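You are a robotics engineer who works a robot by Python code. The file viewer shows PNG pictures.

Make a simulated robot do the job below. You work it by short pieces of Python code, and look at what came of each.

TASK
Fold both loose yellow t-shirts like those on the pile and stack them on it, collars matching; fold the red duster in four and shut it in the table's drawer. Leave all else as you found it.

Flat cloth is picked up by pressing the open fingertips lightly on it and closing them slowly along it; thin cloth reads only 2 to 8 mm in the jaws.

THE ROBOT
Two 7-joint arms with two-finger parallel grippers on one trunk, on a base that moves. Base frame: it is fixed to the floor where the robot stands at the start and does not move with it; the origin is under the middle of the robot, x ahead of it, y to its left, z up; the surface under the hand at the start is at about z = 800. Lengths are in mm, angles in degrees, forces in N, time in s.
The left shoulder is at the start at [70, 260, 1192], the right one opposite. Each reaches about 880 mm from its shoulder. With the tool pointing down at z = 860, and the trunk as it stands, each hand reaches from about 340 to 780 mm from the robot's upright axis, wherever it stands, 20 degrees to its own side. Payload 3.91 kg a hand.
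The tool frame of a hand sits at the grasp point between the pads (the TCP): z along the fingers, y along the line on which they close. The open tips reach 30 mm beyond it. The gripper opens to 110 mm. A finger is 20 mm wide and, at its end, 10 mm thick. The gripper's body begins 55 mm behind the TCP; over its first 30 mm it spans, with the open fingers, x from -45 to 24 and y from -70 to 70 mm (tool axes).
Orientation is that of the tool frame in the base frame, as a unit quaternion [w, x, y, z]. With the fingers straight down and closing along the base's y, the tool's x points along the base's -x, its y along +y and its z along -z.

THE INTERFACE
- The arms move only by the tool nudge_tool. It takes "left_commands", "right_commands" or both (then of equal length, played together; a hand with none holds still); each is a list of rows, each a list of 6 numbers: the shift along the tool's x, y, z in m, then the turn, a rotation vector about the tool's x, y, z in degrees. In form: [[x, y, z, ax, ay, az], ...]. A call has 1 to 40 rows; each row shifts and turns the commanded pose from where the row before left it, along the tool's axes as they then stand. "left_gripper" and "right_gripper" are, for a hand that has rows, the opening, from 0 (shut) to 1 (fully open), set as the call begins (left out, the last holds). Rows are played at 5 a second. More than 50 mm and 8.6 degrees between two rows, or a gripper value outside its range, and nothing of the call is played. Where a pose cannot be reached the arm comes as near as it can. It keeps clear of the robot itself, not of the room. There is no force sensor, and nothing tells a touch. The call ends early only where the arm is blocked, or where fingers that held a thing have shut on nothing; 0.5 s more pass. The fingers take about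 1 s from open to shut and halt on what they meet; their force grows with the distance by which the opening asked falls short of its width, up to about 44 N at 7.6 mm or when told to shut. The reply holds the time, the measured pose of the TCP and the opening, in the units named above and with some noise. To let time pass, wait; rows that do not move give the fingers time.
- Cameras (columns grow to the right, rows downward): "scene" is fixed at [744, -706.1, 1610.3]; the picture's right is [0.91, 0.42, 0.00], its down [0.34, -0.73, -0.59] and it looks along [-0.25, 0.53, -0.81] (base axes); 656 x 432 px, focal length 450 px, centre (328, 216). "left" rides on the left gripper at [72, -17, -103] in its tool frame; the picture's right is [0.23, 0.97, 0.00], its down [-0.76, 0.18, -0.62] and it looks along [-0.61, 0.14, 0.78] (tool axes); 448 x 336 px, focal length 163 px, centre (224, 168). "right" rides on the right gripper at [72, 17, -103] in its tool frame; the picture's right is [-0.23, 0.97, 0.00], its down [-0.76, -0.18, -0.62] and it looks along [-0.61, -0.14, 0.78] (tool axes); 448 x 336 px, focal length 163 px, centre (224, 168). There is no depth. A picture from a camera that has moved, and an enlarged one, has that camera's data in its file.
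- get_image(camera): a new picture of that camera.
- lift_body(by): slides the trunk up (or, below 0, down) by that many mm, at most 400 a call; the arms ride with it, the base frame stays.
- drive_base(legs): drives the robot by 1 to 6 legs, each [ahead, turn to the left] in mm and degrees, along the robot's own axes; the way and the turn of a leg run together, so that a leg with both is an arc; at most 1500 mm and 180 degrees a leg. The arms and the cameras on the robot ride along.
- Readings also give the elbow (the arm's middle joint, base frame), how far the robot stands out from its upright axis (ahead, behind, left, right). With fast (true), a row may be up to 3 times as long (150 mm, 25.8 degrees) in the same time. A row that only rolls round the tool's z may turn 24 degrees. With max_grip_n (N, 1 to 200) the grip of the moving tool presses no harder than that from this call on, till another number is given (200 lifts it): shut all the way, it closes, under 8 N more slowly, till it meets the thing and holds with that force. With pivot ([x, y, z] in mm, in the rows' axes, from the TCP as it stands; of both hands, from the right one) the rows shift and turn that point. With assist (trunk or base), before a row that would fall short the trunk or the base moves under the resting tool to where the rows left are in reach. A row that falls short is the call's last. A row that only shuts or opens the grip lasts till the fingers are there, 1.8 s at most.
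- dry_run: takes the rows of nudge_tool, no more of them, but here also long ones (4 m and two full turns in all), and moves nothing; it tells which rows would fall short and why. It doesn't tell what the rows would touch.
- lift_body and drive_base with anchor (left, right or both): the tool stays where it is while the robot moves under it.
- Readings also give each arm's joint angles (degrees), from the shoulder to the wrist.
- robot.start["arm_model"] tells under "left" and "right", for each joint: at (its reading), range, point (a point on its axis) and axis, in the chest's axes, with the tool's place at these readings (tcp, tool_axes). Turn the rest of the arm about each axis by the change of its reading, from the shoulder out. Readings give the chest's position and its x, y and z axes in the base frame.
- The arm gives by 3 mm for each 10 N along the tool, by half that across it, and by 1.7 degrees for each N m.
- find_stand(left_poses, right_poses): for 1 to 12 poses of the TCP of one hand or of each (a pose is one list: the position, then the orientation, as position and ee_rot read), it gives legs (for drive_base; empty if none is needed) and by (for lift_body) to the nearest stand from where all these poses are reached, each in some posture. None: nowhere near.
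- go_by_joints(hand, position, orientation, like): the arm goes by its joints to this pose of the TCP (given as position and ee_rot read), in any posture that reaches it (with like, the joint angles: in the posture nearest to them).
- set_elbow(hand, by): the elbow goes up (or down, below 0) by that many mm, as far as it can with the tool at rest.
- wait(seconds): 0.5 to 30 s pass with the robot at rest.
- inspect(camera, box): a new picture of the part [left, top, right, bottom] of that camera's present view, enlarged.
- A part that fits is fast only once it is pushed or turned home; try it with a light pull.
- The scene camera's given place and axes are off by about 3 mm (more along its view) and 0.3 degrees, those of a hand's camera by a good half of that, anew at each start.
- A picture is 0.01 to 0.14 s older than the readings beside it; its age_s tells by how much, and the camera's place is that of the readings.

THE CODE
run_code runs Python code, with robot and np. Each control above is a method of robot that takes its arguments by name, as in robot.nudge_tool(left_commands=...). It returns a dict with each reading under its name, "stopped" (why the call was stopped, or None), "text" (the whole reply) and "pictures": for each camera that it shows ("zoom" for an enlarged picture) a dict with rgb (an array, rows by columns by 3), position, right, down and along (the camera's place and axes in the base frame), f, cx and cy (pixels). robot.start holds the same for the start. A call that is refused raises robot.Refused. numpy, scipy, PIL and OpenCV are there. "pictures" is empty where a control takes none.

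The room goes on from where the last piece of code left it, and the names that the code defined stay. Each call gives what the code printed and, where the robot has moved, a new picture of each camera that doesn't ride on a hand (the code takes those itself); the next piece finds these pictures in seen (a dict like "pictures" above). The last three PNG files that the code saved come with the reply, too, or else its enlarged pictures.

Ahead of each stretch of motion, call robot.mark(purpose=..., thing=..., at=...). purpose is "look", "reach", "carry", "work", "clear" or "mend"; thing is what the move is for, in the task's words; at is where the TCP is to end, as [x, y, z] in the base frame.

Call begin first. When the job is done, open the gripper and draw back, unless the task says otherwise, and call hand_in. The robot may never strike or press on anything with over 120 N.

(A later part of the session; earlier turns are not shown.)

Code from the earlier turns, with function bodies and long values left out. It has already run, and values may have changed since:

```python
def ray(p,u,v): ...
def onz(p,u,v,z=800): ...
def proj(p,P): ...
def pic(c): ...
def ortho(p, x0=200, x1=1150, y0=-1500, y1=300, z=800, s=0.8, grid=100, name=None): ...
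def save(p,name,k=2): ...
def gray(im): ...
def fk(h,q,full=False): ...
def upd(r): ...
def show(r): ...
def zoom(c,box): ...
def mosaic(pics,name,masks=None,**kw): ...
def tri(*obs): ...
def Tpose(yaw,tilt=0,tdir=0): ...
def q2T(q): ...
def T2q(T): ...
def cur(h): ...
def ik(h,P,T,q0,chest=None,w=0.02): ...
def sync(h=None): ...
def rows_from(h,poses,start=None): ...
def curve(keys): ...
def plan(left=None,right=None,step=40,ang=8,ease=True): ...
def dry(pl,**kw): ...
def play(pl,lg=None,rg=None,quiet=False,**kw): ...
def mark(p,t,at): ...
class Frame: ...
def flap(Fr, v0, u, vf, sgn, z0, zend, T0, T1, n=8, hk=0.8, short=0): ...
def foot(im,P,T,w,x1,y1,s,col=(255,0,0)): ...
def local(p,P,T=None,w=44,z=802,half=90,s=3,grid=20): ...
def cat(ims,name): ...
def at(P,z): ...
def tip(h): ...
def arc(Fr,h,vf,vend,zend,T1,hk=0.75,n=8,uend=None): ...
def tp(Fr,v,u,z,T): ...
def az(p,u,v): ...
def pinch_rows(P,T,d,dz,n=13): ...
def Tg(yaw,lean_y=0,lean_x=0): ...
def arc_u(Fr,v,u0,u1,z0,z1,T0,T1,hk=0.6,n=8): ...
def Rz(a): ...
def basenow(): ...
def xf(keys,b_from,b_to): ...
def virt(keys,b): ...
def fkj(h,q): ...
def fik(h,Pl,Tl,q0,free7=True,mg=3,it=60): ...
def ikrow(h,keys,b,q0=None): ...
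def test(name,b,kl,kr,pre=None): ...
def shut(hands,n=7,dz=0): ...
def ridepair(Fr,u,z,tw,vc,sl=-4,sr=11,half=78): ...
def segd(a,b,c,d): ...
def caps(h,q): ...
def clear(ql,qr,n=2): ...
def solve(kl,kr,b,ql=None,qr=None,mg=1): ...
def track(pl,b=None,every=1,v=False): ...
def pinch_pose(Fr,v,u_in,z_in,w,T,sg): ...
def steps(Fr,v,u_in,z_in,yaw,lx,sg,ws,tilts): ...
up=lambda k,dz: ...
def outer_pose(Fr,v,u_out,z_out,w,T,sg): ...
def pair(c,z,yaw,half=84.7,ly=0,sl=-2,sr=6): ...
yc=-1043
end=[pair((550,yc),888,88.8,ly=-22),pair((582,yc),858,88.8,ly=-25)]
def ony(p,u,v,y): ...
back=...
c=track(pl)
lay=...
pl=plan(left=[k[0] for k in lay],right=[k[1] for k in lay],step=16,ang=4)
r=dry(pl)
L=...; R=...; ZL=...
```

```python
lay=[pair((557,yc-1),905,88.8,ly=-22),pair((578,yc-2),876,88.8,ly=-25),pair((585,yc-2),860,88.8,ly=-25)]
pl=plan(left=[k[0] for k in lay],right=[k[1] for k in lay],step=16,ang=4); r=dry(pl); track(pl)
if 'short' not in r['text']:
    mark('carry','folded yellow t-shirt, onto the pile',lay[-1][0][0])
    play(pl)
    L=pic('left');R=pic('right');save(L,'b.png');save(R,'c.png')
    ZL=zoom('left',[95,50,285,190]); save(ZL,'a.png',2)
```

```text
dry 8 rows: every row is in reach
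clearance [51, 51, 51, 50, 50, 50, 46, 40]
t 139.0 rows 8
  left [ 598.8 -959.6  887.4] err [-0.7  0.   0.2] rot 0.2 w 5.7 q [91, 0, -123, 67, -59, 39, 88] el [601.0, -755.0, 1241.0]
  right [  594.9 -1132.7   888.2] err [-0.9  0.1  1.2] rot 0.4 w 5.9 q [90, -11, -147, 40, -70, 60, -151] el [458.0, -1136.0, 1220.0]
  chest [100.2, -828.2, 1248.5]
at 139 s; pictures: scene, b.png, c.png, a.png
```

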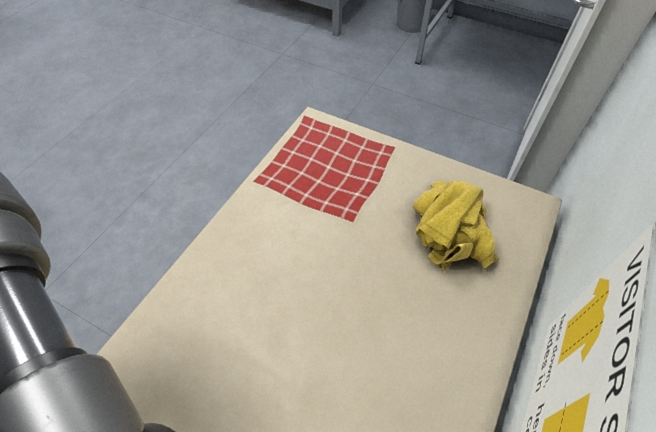

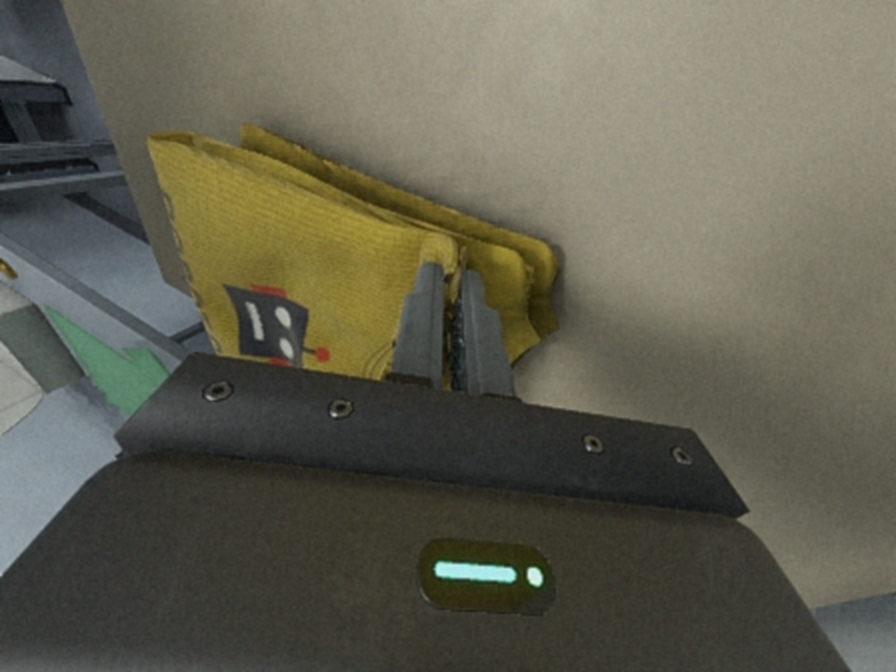

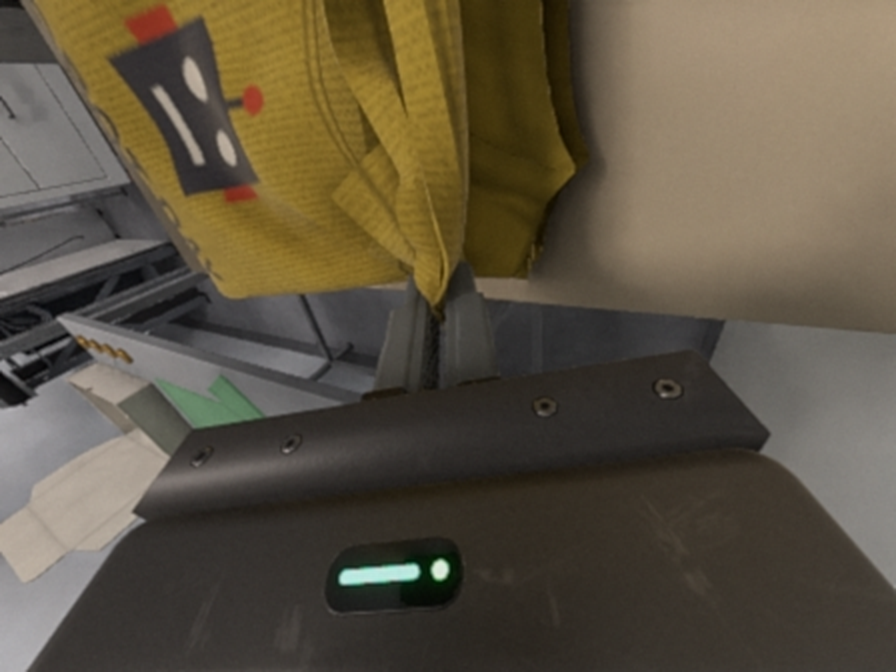

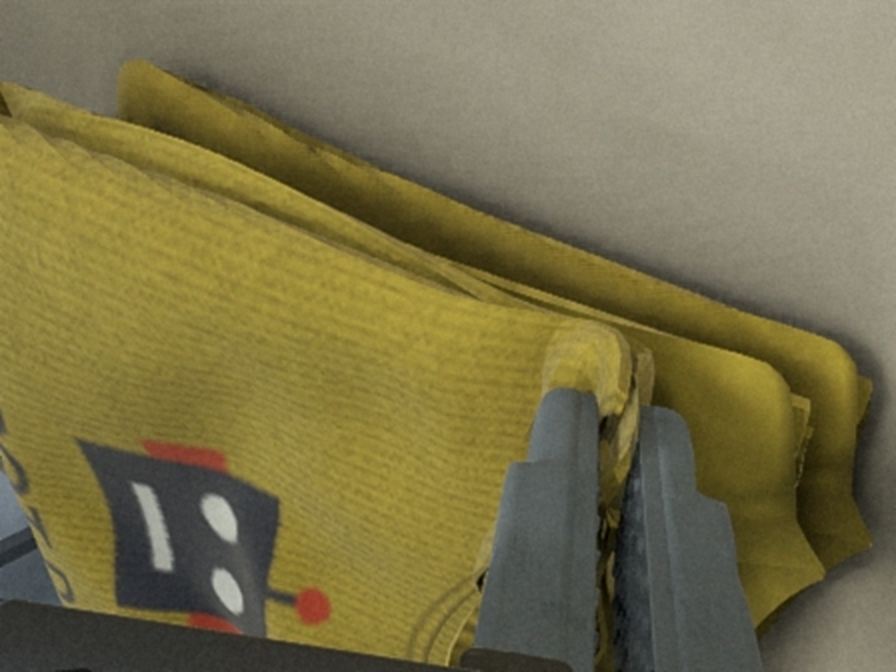

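```python
print('logo bottom',tri((L,222/2,285/2),(R,108/2,59/2)),tri((L,240/2,353/2),(R,185/2,195/2)))
print('logo top',tri((L,308/2,308/2),(R,203/2,17/2)),'antenna',tri((L,323/2,354/2),(R,253/2,99/2)))
print('nose left',[onz(L,149/2,137/2,zz).round() for zz in (840,850,860)],'nose right',[onz(R,222/2,295/2,zz).round() for zz in (840,850,860)])
mosaic([L,R],'a.png',x0=330,x1=700,y0=-1200,y1=-900,z=850,s=2.2,grid=50)
ZR=zoom('right',[150,30,310,170]); save(ZR,'b.png',2)
```

```text
logo bottom (array([  445.6, -1016.5,   876.5]), array([1.2, 1.2])) (array([  447.4, -1073.1,   878.7]), array([1.5, 1.5]))
logo top (array([  499.5, -1016.3,   861.9]), array([1.4, 1.4])) antenna (array([  512.6, -1045.7,   865.6]), array([1.5, 1.5]))
nose left [array([ 354., -959.,  840.]), array([ 373., -954.,  850.]), array([ 392., -949.,  860.])] nose right [array([  328., -1157.,   840.]), array([  351., -1151.,   850.]), array([  374., -1145.,   860.])]
at 139 s; pictures: a.png, b.png
```

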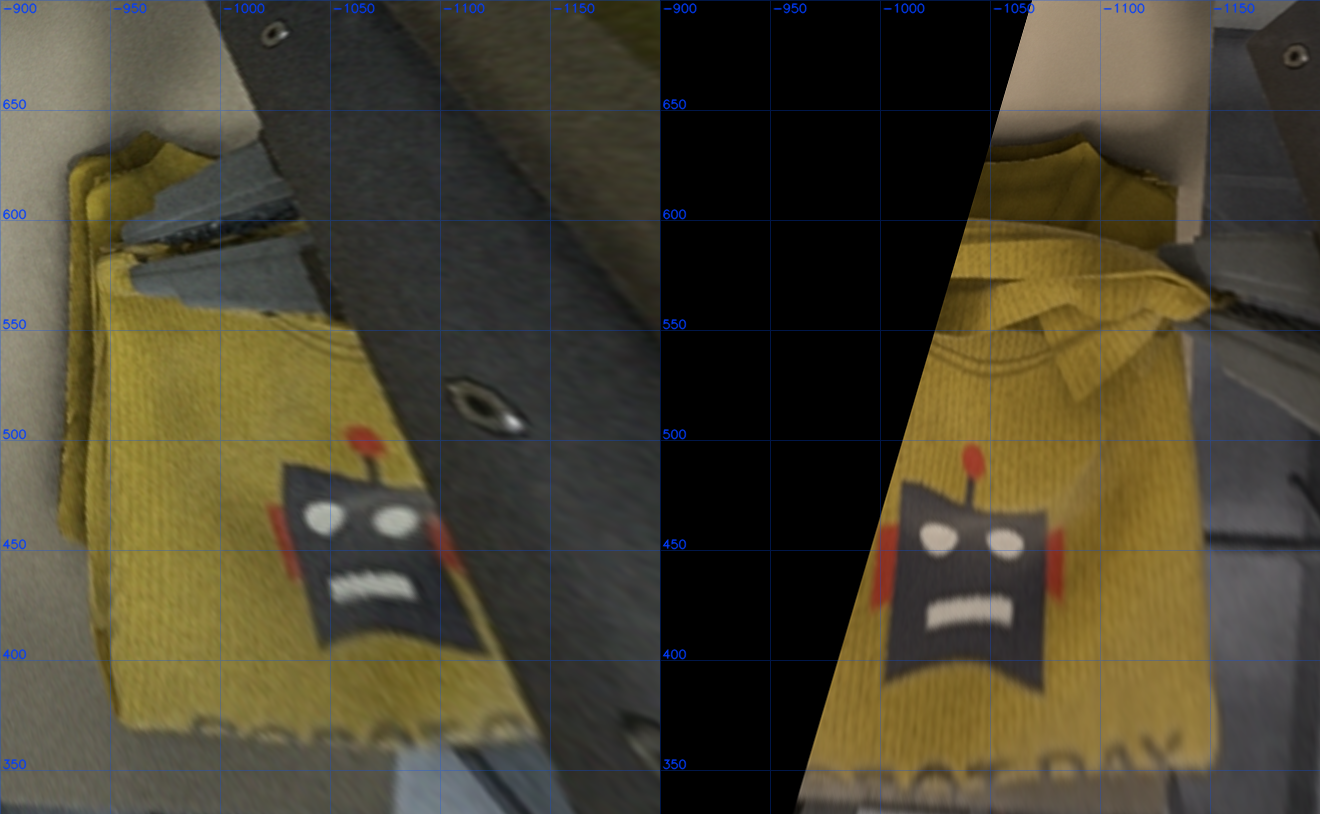

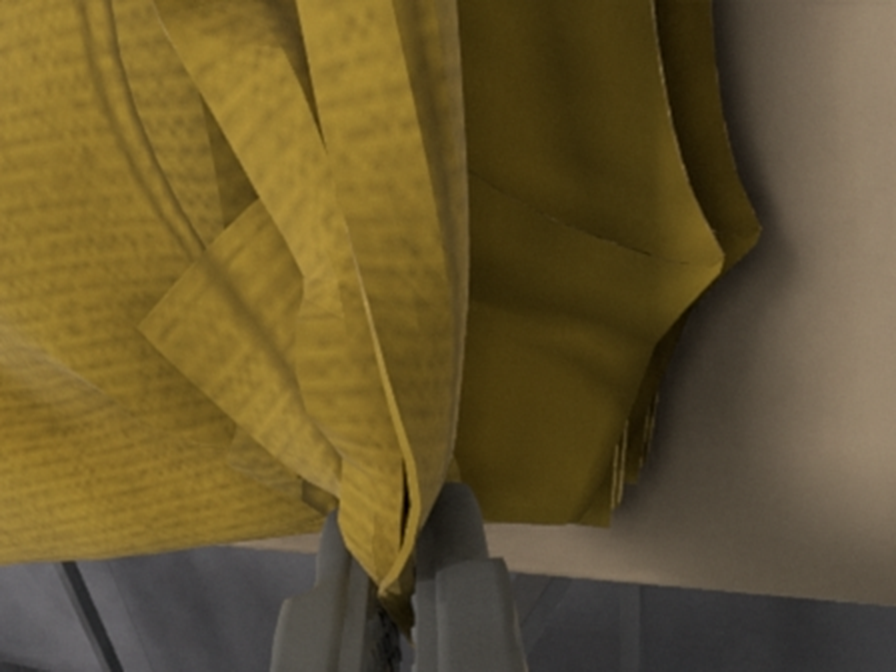

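```python
mark('clear','folded yellow t-shirt',pair((640,yc),900,88.8)[0][0])
k=[pair((590,yc-2),862,88.8,ly=-20),pair((599,yc-2),862,88.8,ly=-14)]
play({'left':[x[0] for x in k],'right':[x[1] for x in k]},lg=36,rg=36,max_grip_n=200)
ZL=zoom('left',[130,80,320,220]);ZR=zoom('right',[130,10,320,180]);save(ZL,'a.png');save(ZR,'b.png')
```

```text
t 140.6 rows 2
  left [ 608.  -959.   891.4] err [-0.1  0.5  0.3] rot 0.2 w 35.9 q [94, 2, -122, 76, -56, 25, 95] el [605.0, -742.0, 1261.0]
  right [  604.3 -1133.3   891.1] err [-0.1 -0.4  0.2] rot 0.2 w 35.9 q [92, 2, -124, 57, -69, 32, -143] el [444.0, -1209.0, 1242.0]
  chest [100.7, -828.2, 1249.5]
at 141 s; pictures: scene, a.png, b.png
```

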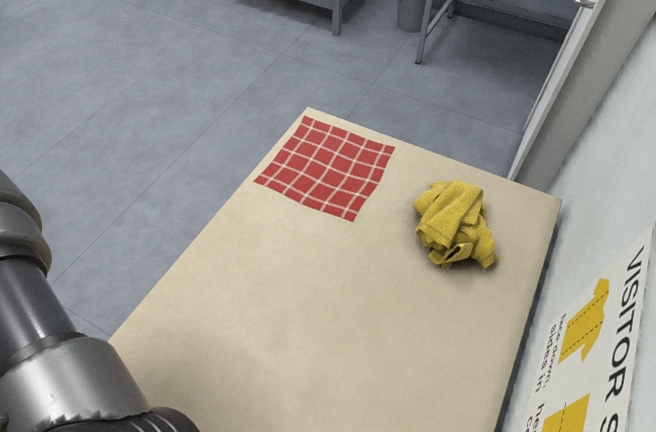

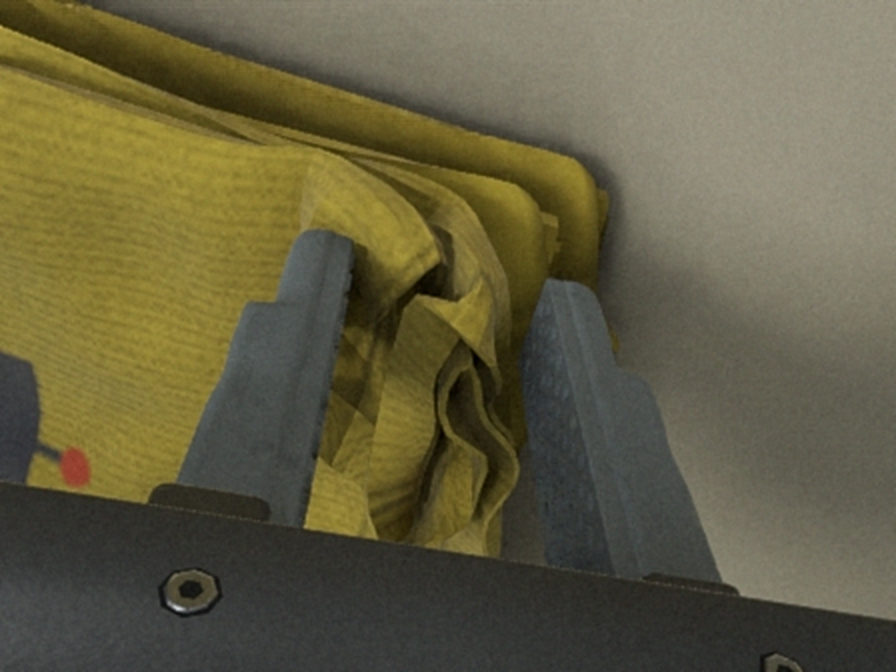

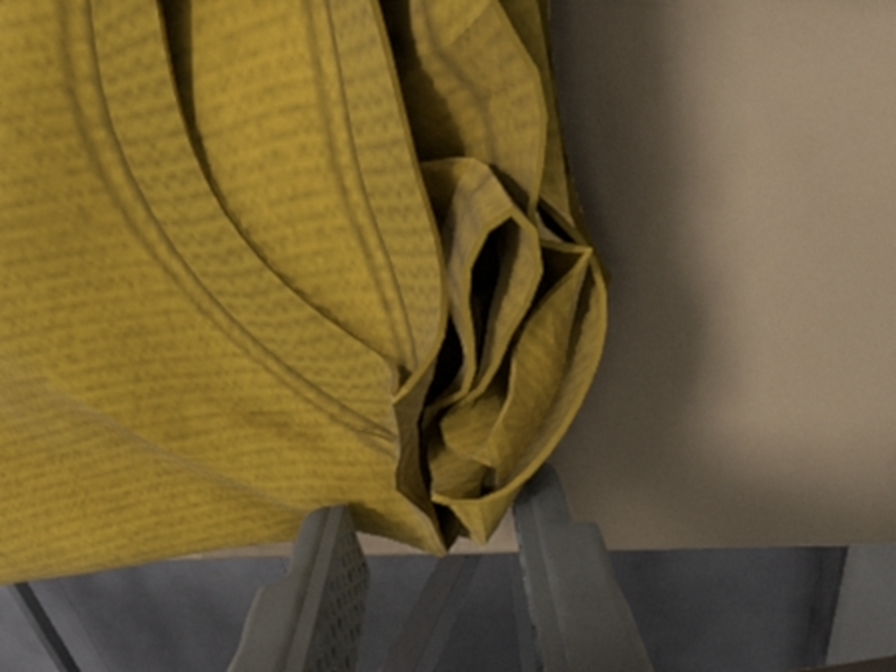

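```python
ks=[pair((625,yc-2),860,88.8,ly=-5,half=80),pair((660,yc-2),858,88.8,ly=4,half=80),pair((665,yc+10),905,88.8,ly=8,half=80)]
pl=plan(left=[k[0] for k in ks],right=[k[1] for k in ks],step=14,ang=4); r=dry(pl); track(pl)
if 'short' not in r['text']:
    play(pl)
    L=pic('left');R=pic('right');save(L,'b.png');save(R,'c.png')
    mosaic([L,R],'a.png',x0=330,x1=700,y0=-1200,y1=-900,z=850,s=2.2,grid=50)
```

```text
dry 10 rows: every row is in reach
clearance [49, 45, 43, 43, 43, 44, 43, 44, 44, 44]
t 143.1 rows 10
  left [ 662.3 -951.6  934.4] err [-0.2  0.3 -0.3] rot 0.3 w 35.9 q [102, 3, -123, 86, -58, 5, 102] el [604.0, -733.0, 1309.0]
  right [  659.2 -1115.8   934.8] err [0.1 0.2 0.3] rot 0.3 w 35.9 q [96, 10, -114, 73, -59, 10, -131] el [426.0, -1254.0, 1272.0]
  chest [101.0, -828.0, 1248.3]
at 143 s; pictures: scene, b.png, c.png, a.png
```

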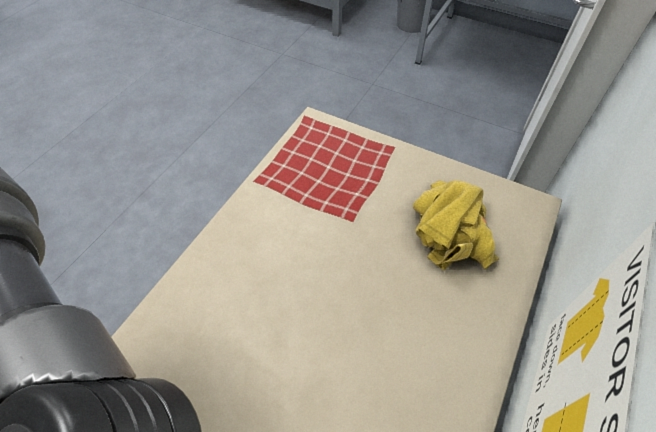

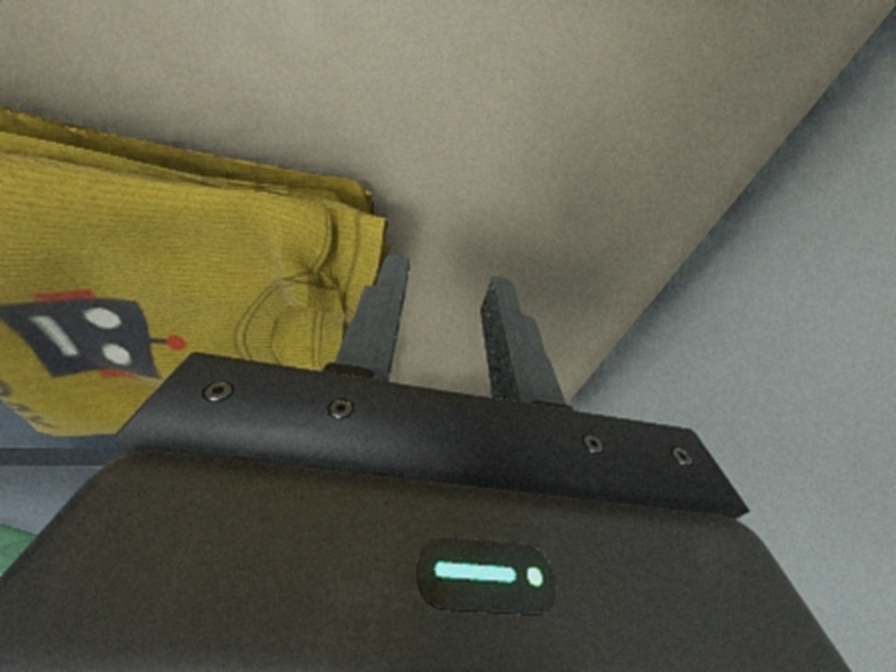

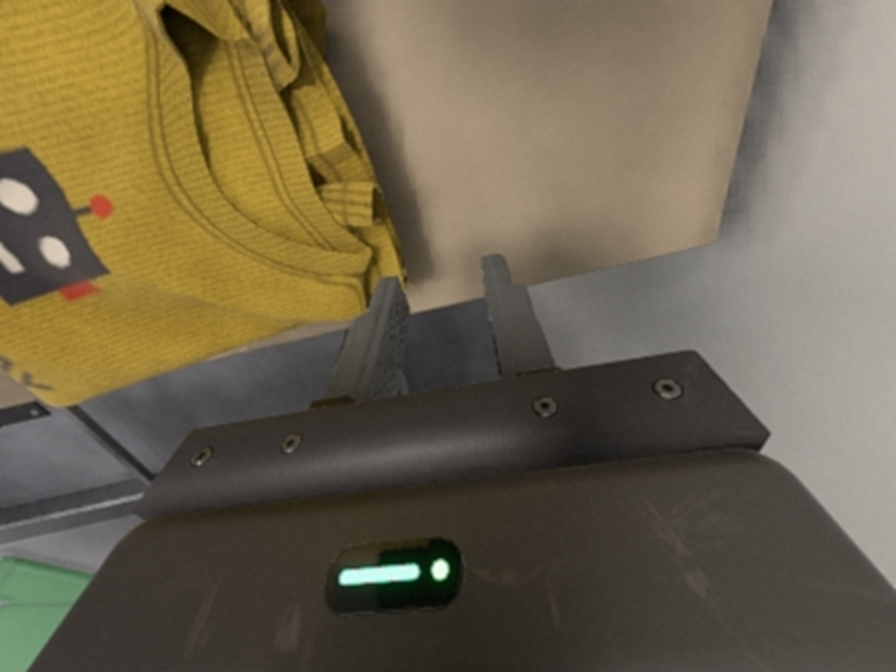

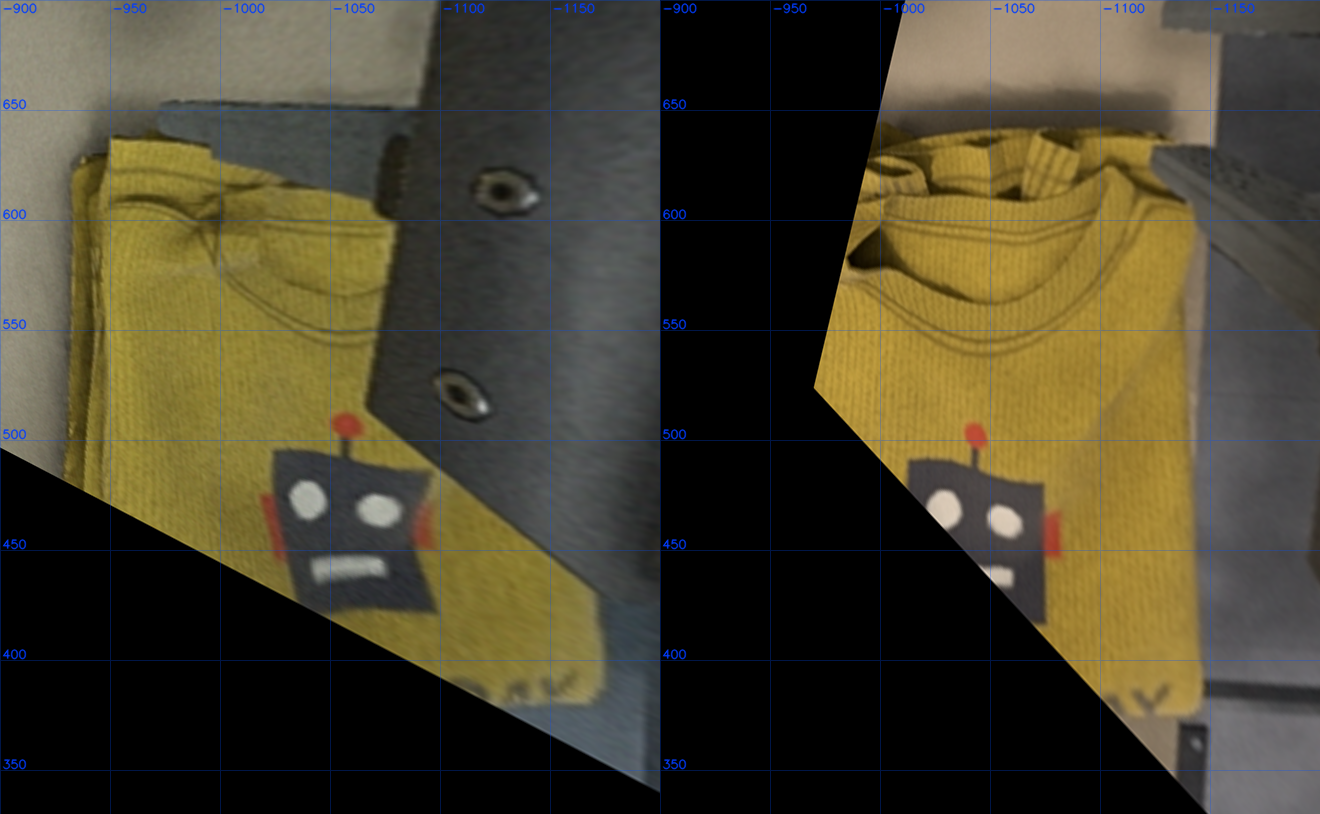

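```python
kl=[(np.array([590,-925,960.]),Tg(80)),(np.array([510,-880,965.]),Tg(75))]
kr=[(np.array([600,-1110,975.]),Tg(75)),(np.array([520,-1110,1000.]),Tg(50))]
pl=plan(left=kl,right=kr); r=dry(pl); track(pl)
if 'short' not in r['text']:
    mark('clear','folded yellow t-shirt',kl[-1][0])
    play(pl)
    L=pic('left');R=pic('right');save(L,'b.png');save(R,'c.png')
    mosaic([L,R],'a.png',x0=330,x1=700,y0=-1200,y1=-900,z=855,s=2.2,grid=50)
```

```text
dry 7 rows: every row is in reach
clearance [45, 50, 59, 75, 94, 114, 125]
t 145.1 rows 7
  left [ 510.2 -879.6  964.7] err [ 0.2  0.4 -0.3] rot 0.2 w 35.9 q [107, 8, -118, 122, -60, 2, 114] el [606.0, -699.0, 1346.0]
  right [  520.2 -1110.8  1000.2] err [ 0.2 -0.8  0.2] rot 0.3 w 35.9 q [106, 18, -111, 108, -70, 9, -70] el [392.0, -1296.0, 1341.0]
  chest [100.7, -828.7, 1249.0]
at 145 s; pictures: scene, b.png, c.png, a.png
```

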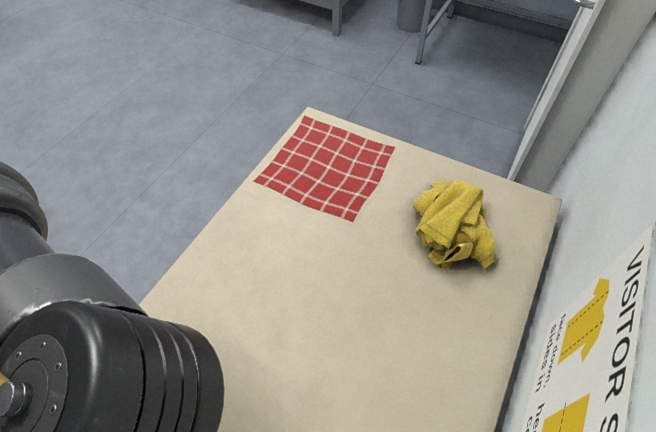

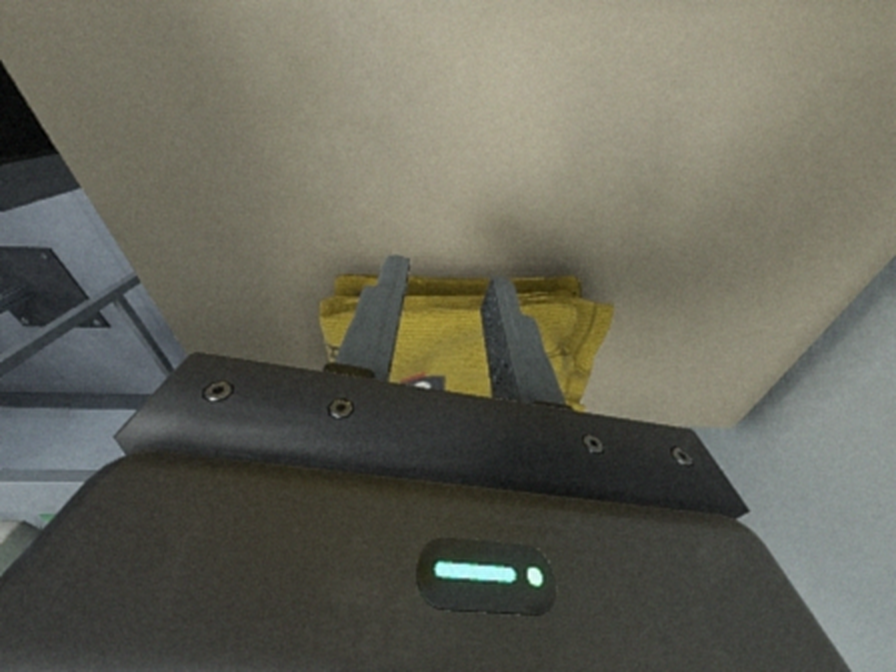

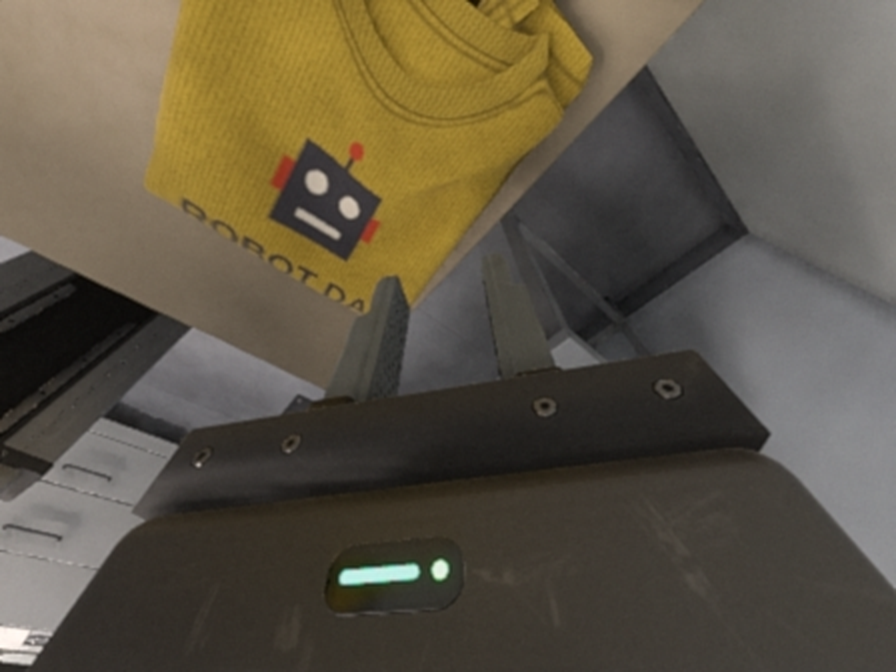

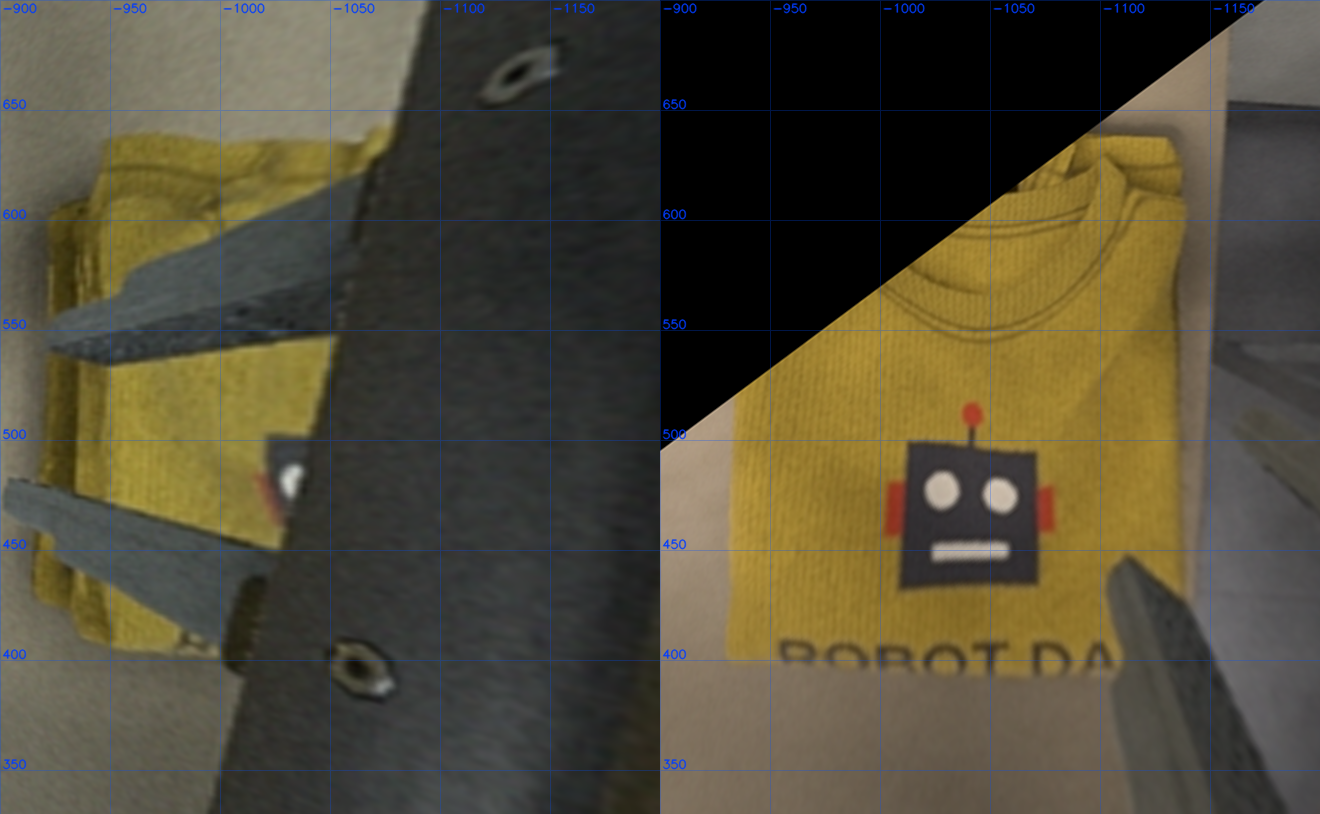

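```python
Tq=Tg(-1)
kr=[(np.array([450,-1060,950.]),Tg(15)),(np.array([422,-1042,915.]),Tq),(np.array([422,-1042,886.]),Tq)]
kl=[(np.array([505,-830,975.]),Tg(50)),(np.array([500,-790,985.]),Tg(30)),(np.array([500,-780,990.]),Tg(25))]
pl=plan(left=kl,right=kr,step=25); r=dry(pl); c=track(pl)
if 'short' not in r['text'] and c>8:
    mark('work','folded yellow t-shirt, press the fold',kr[-1][0])
    play(pl,rg=105,lg=60)
    R=pic('right');save(R,'c.png');L=pic('left');save(L,'b.png')
```

```text
dry 10 rows: every row is in reach
clearance [123, 121, 121, 118, 117, 120, 128, 133, 147, 148]
t 147.5 rows 10
  left [ 500.7 -778.9  989.6] err [ 0.7  1.1 -0.4] rot 0.3 w 59.7 q [112, 22, -120, 139, -61, -2, 65] el [611.0, -607.0, 1371.0]
  right [  421.9 -1042.4   886.3] err [-0.1 -0.4  0.3] rot 0.0 w 105.3 q [90, 11, -114, 122, -70, -12, 1] el [424.0, -1260.0, 1237.0]
  chest [100.6, -828.2, 1248.8]
at 148 s; pictures: scene, c.png, b.png
```

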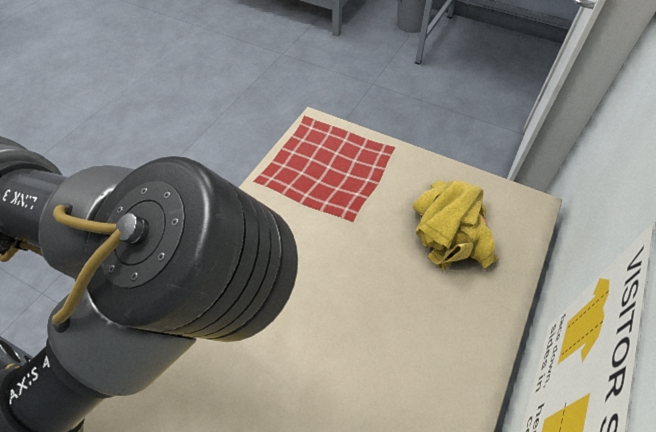

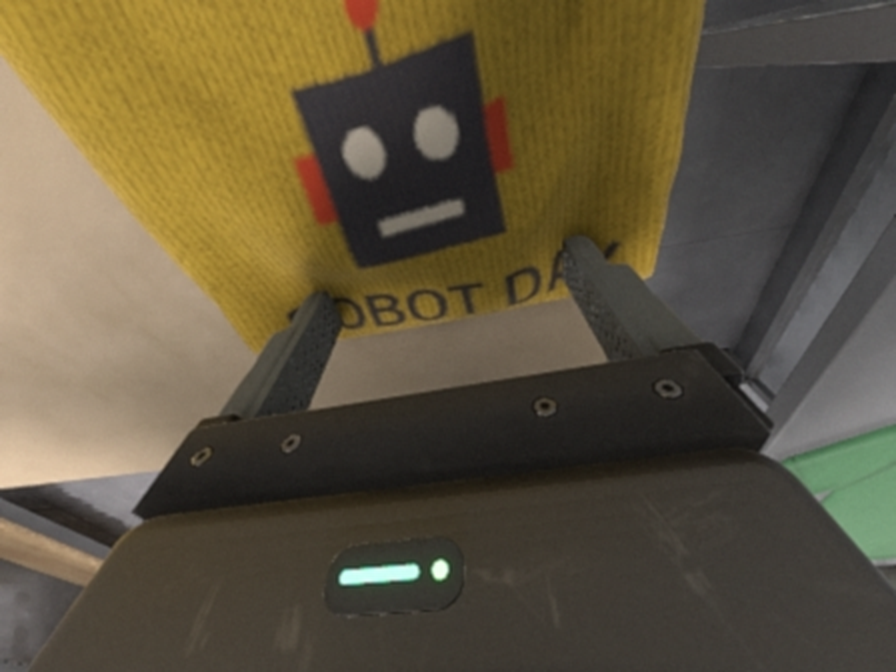

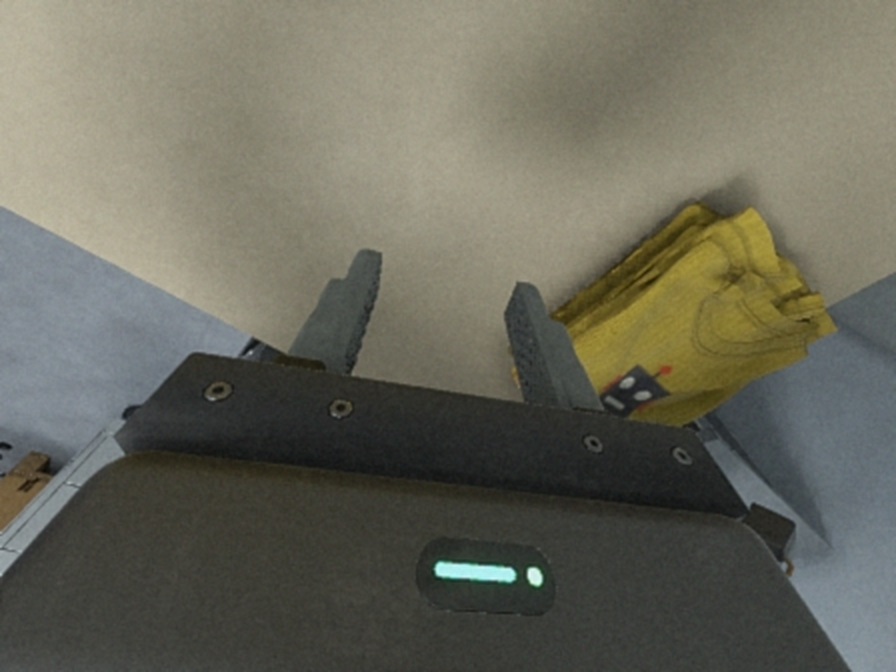

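```python
play(plan(right=[(np.array([422,-1042,875.]),Tq)],step=6))
mark('clear','folded yellow t-shirt',[470,-1030,1000])
play(plan(right=[(np.array([423,-1042,920.]),Tq),(np.array([490,-1030,1000.]),Tq)],step=35))
R2_=pic('right');save(R2_,'c.png');L=pic('left'); ZL=zoom('left',[250,80,430,230]); save(ZL,'b.png')
mosaic([L,R2_],'a.png',x0=330,x1=700,y0=-1200,y1=-900,z=858,s=2.2,grid=50)
```

```text
t 148.4 rows 2
  right [  421.6 -1042.1   879.4] err [-0.4 -0.1  4.4] rot 0.3 w 105.3 q [89, 11, -114, 121, -70, -13, 0] el [424.0, -1260.0, 1231.0]
  chest [100.0, -827.8, 1249.0]
t 150.2 rows 6
  right [  489.8 -1030.   1000.2] err [-0.2  0.   0.2] rot 0.1 w 105.3 q [106, 8, -108, 114, -69, 8, -4] el [419.0, -1242.0, 1344.0]
  chest [100.7, -828.5, 1248.6]
at 150 s; pictures: scene, c.png, b.png, a.png
```

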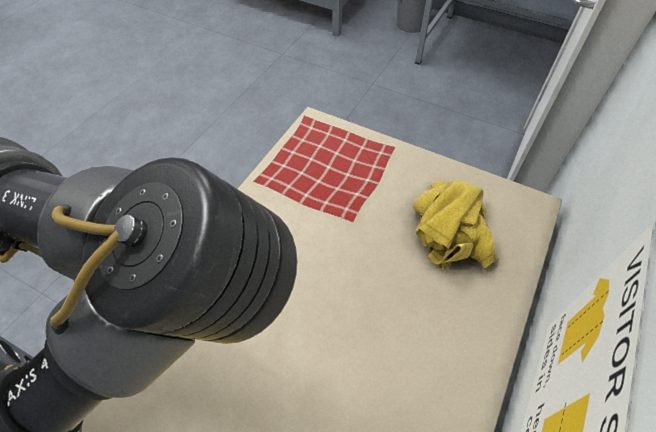

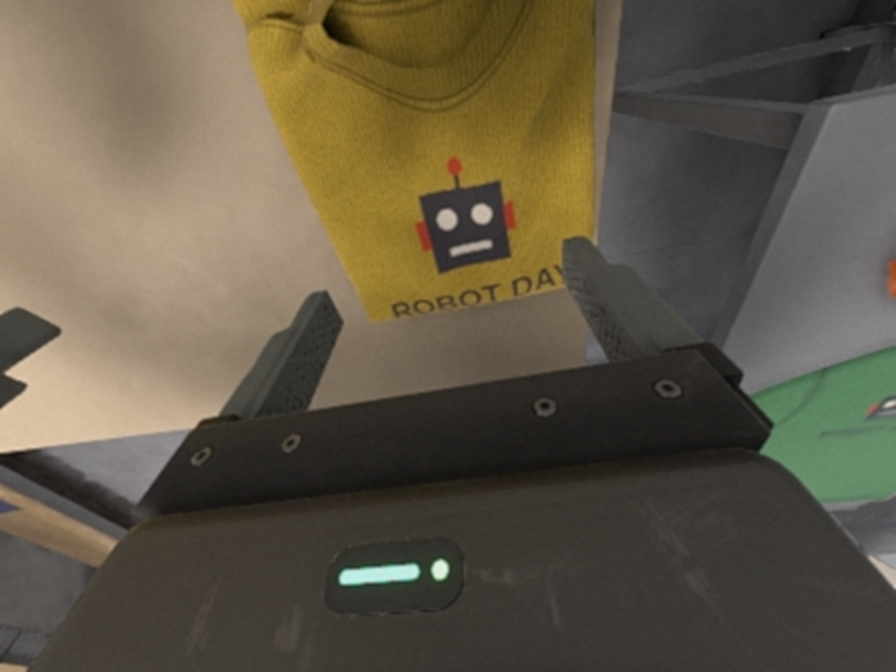

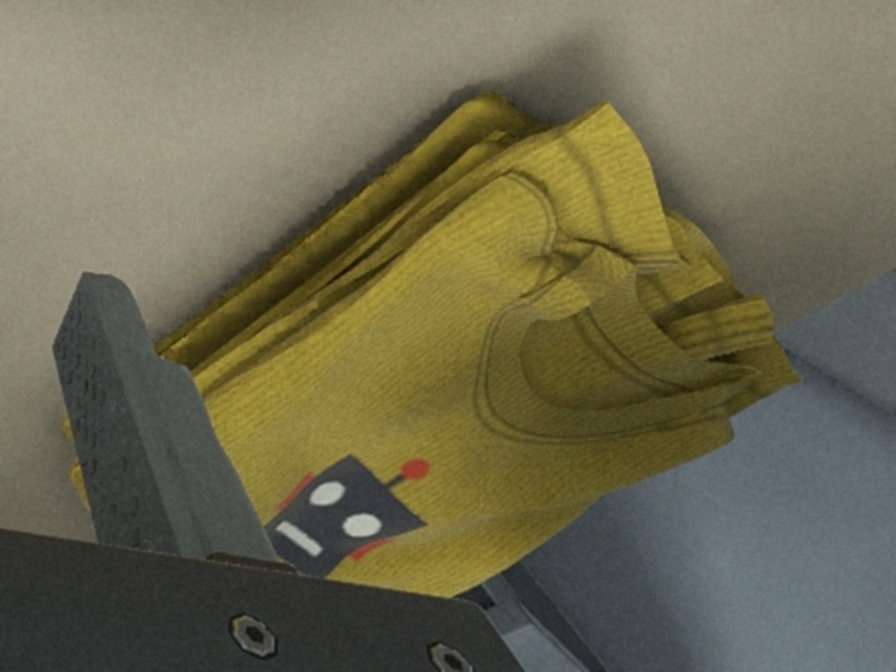

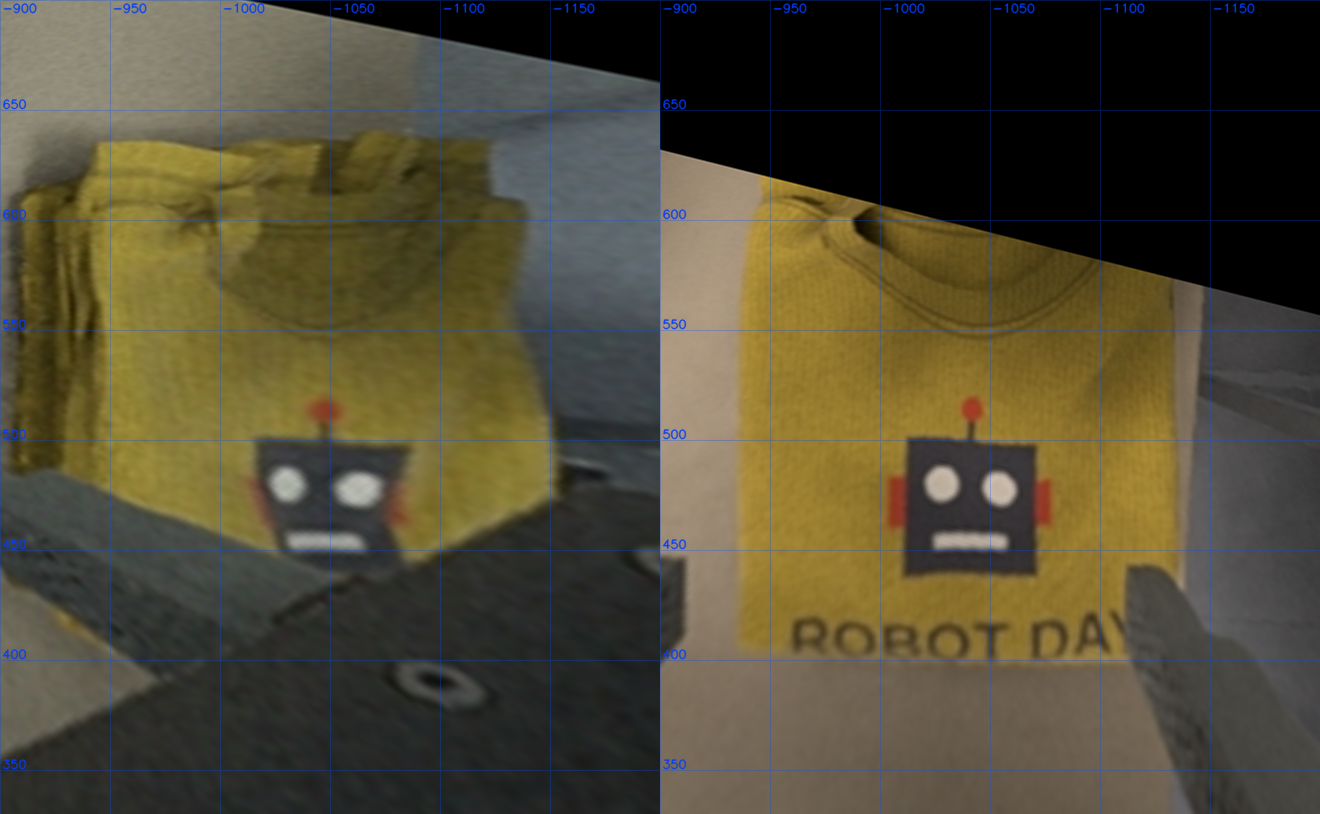

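```python
mark('reach','crumpled yellow t-shirt',[460,-300,990])
b=basenow(); print(b)
r=robot.drive_base(legs=[[0,90-b[3]],[350,0],[0,-88]]); show(r); sync()
z=zoom('scene',[400,170,515,285]); save(z,'a.png',1.8); Zs=z
L=pic('left');R=pic('right');save(L,'b.png');save(R,'c.png')
```

```text
[ 100.7       -828.5       1248.6        -19.0799566]
t 156.4 stopped: stopped in leg 1: the robot was blocked (the scanner: something stands in the base's way); the commanded pose is now the measured one
  left [400.5, -559.6, 989.8] [0.0, 0.866, 0.5, 0.001] w 59.7 q [112.2, 21.8, -119.7, 138.9, -61.0, -1.5, 65.6] el [393.0, -355.0, 1371.0]
  right [535.2, -771.2, 1000.0] [0.0, 0.957, 0.292, 0.0] w 105.3 q [106.1, 8.5, -108.3, 114.2, -69.2, 8.1, -3.5] el [599.0, -985.0, 1344.0]
  base [100.8, -830.0, 15.8] chest [100.6, -828.2, 1248.6]
at 156 s; pictures: scene, a.png, b.png, c.png
```

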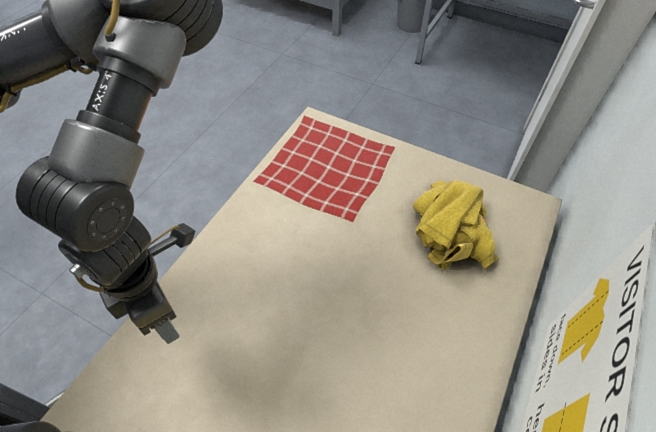

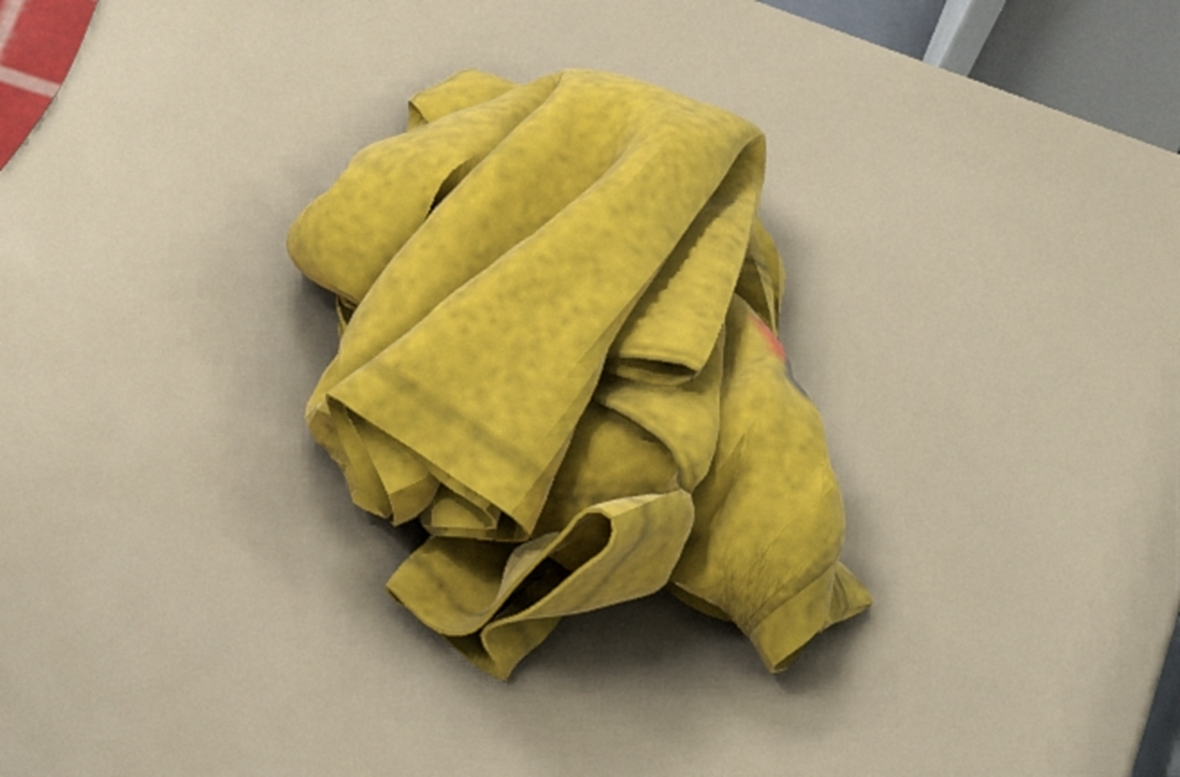

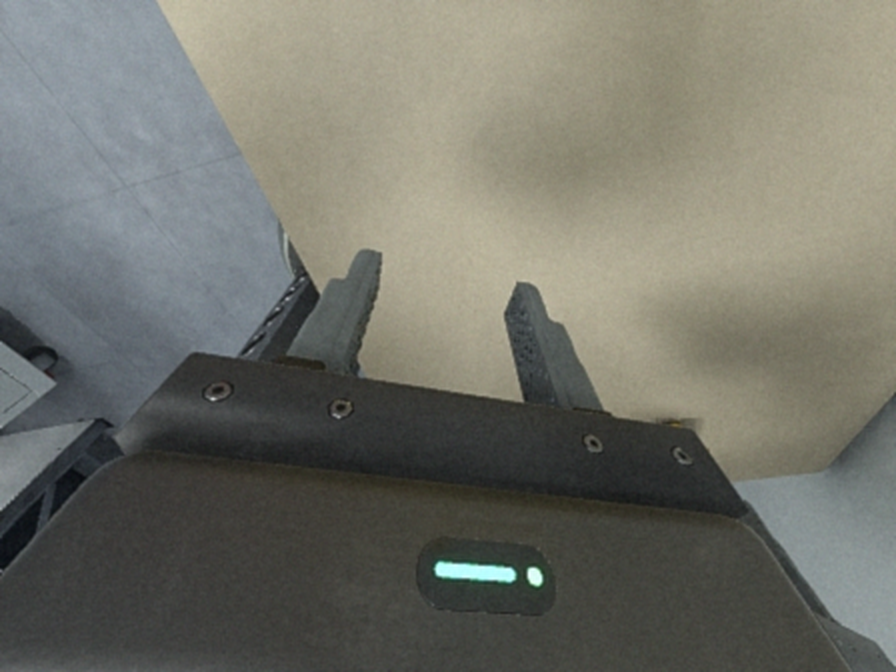

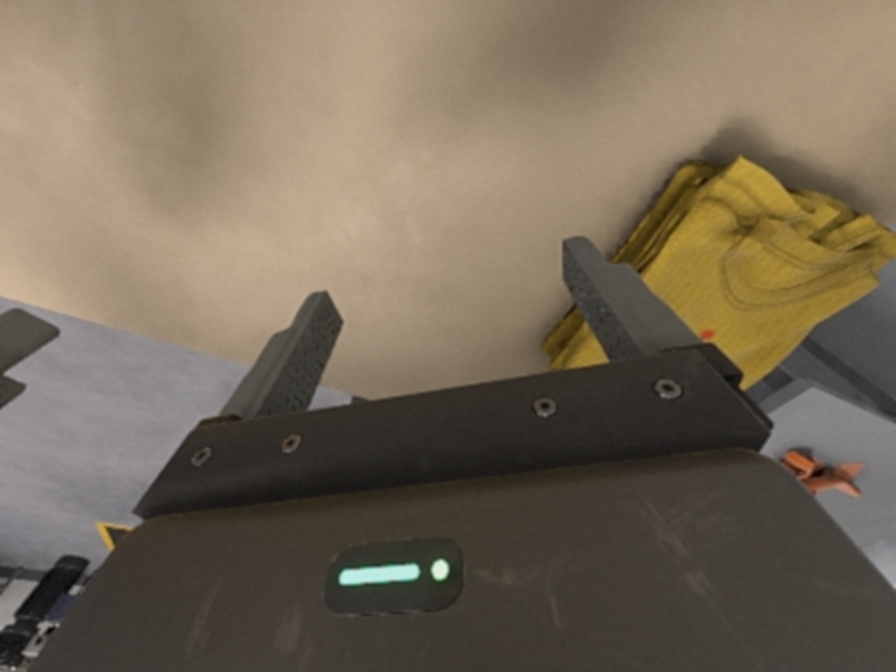

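```python
mark('reach','crumpled yellow t-shirt',[460,-300,990])
r=robot.drive_base(legs=[[-100,0],[0,61],[395,0],[0,-72]]); show(r); sync()
L=pic('left');R=pic('right');save(L,'b.png');save(R,'c.png')
```

```text
t 165.5 stopped: None
  left [435.7, -248.6, 989.6] [0.001, 0.901, 0.433, 0.002] w 59.7 q [112.1, 21.7, -119.6, 139.0, -61.1, -1.6, 65.7] el [460.0, -46.0, 1370.0]
  right [536.7, -478.2, 1000.4] [0.001, 0.976, 0.218, 0.001] w 105.3 q [106.1, 8.5, -108.2, 114.2, -69.3, 8.1, -3.5] el [567.0, -700.0, 1344.0]
  base [98.7, -470.2, 7.0] chest [98.6, -468.3, 1248.6]
at 166 s; pictures: scene, b.png, c.png
```

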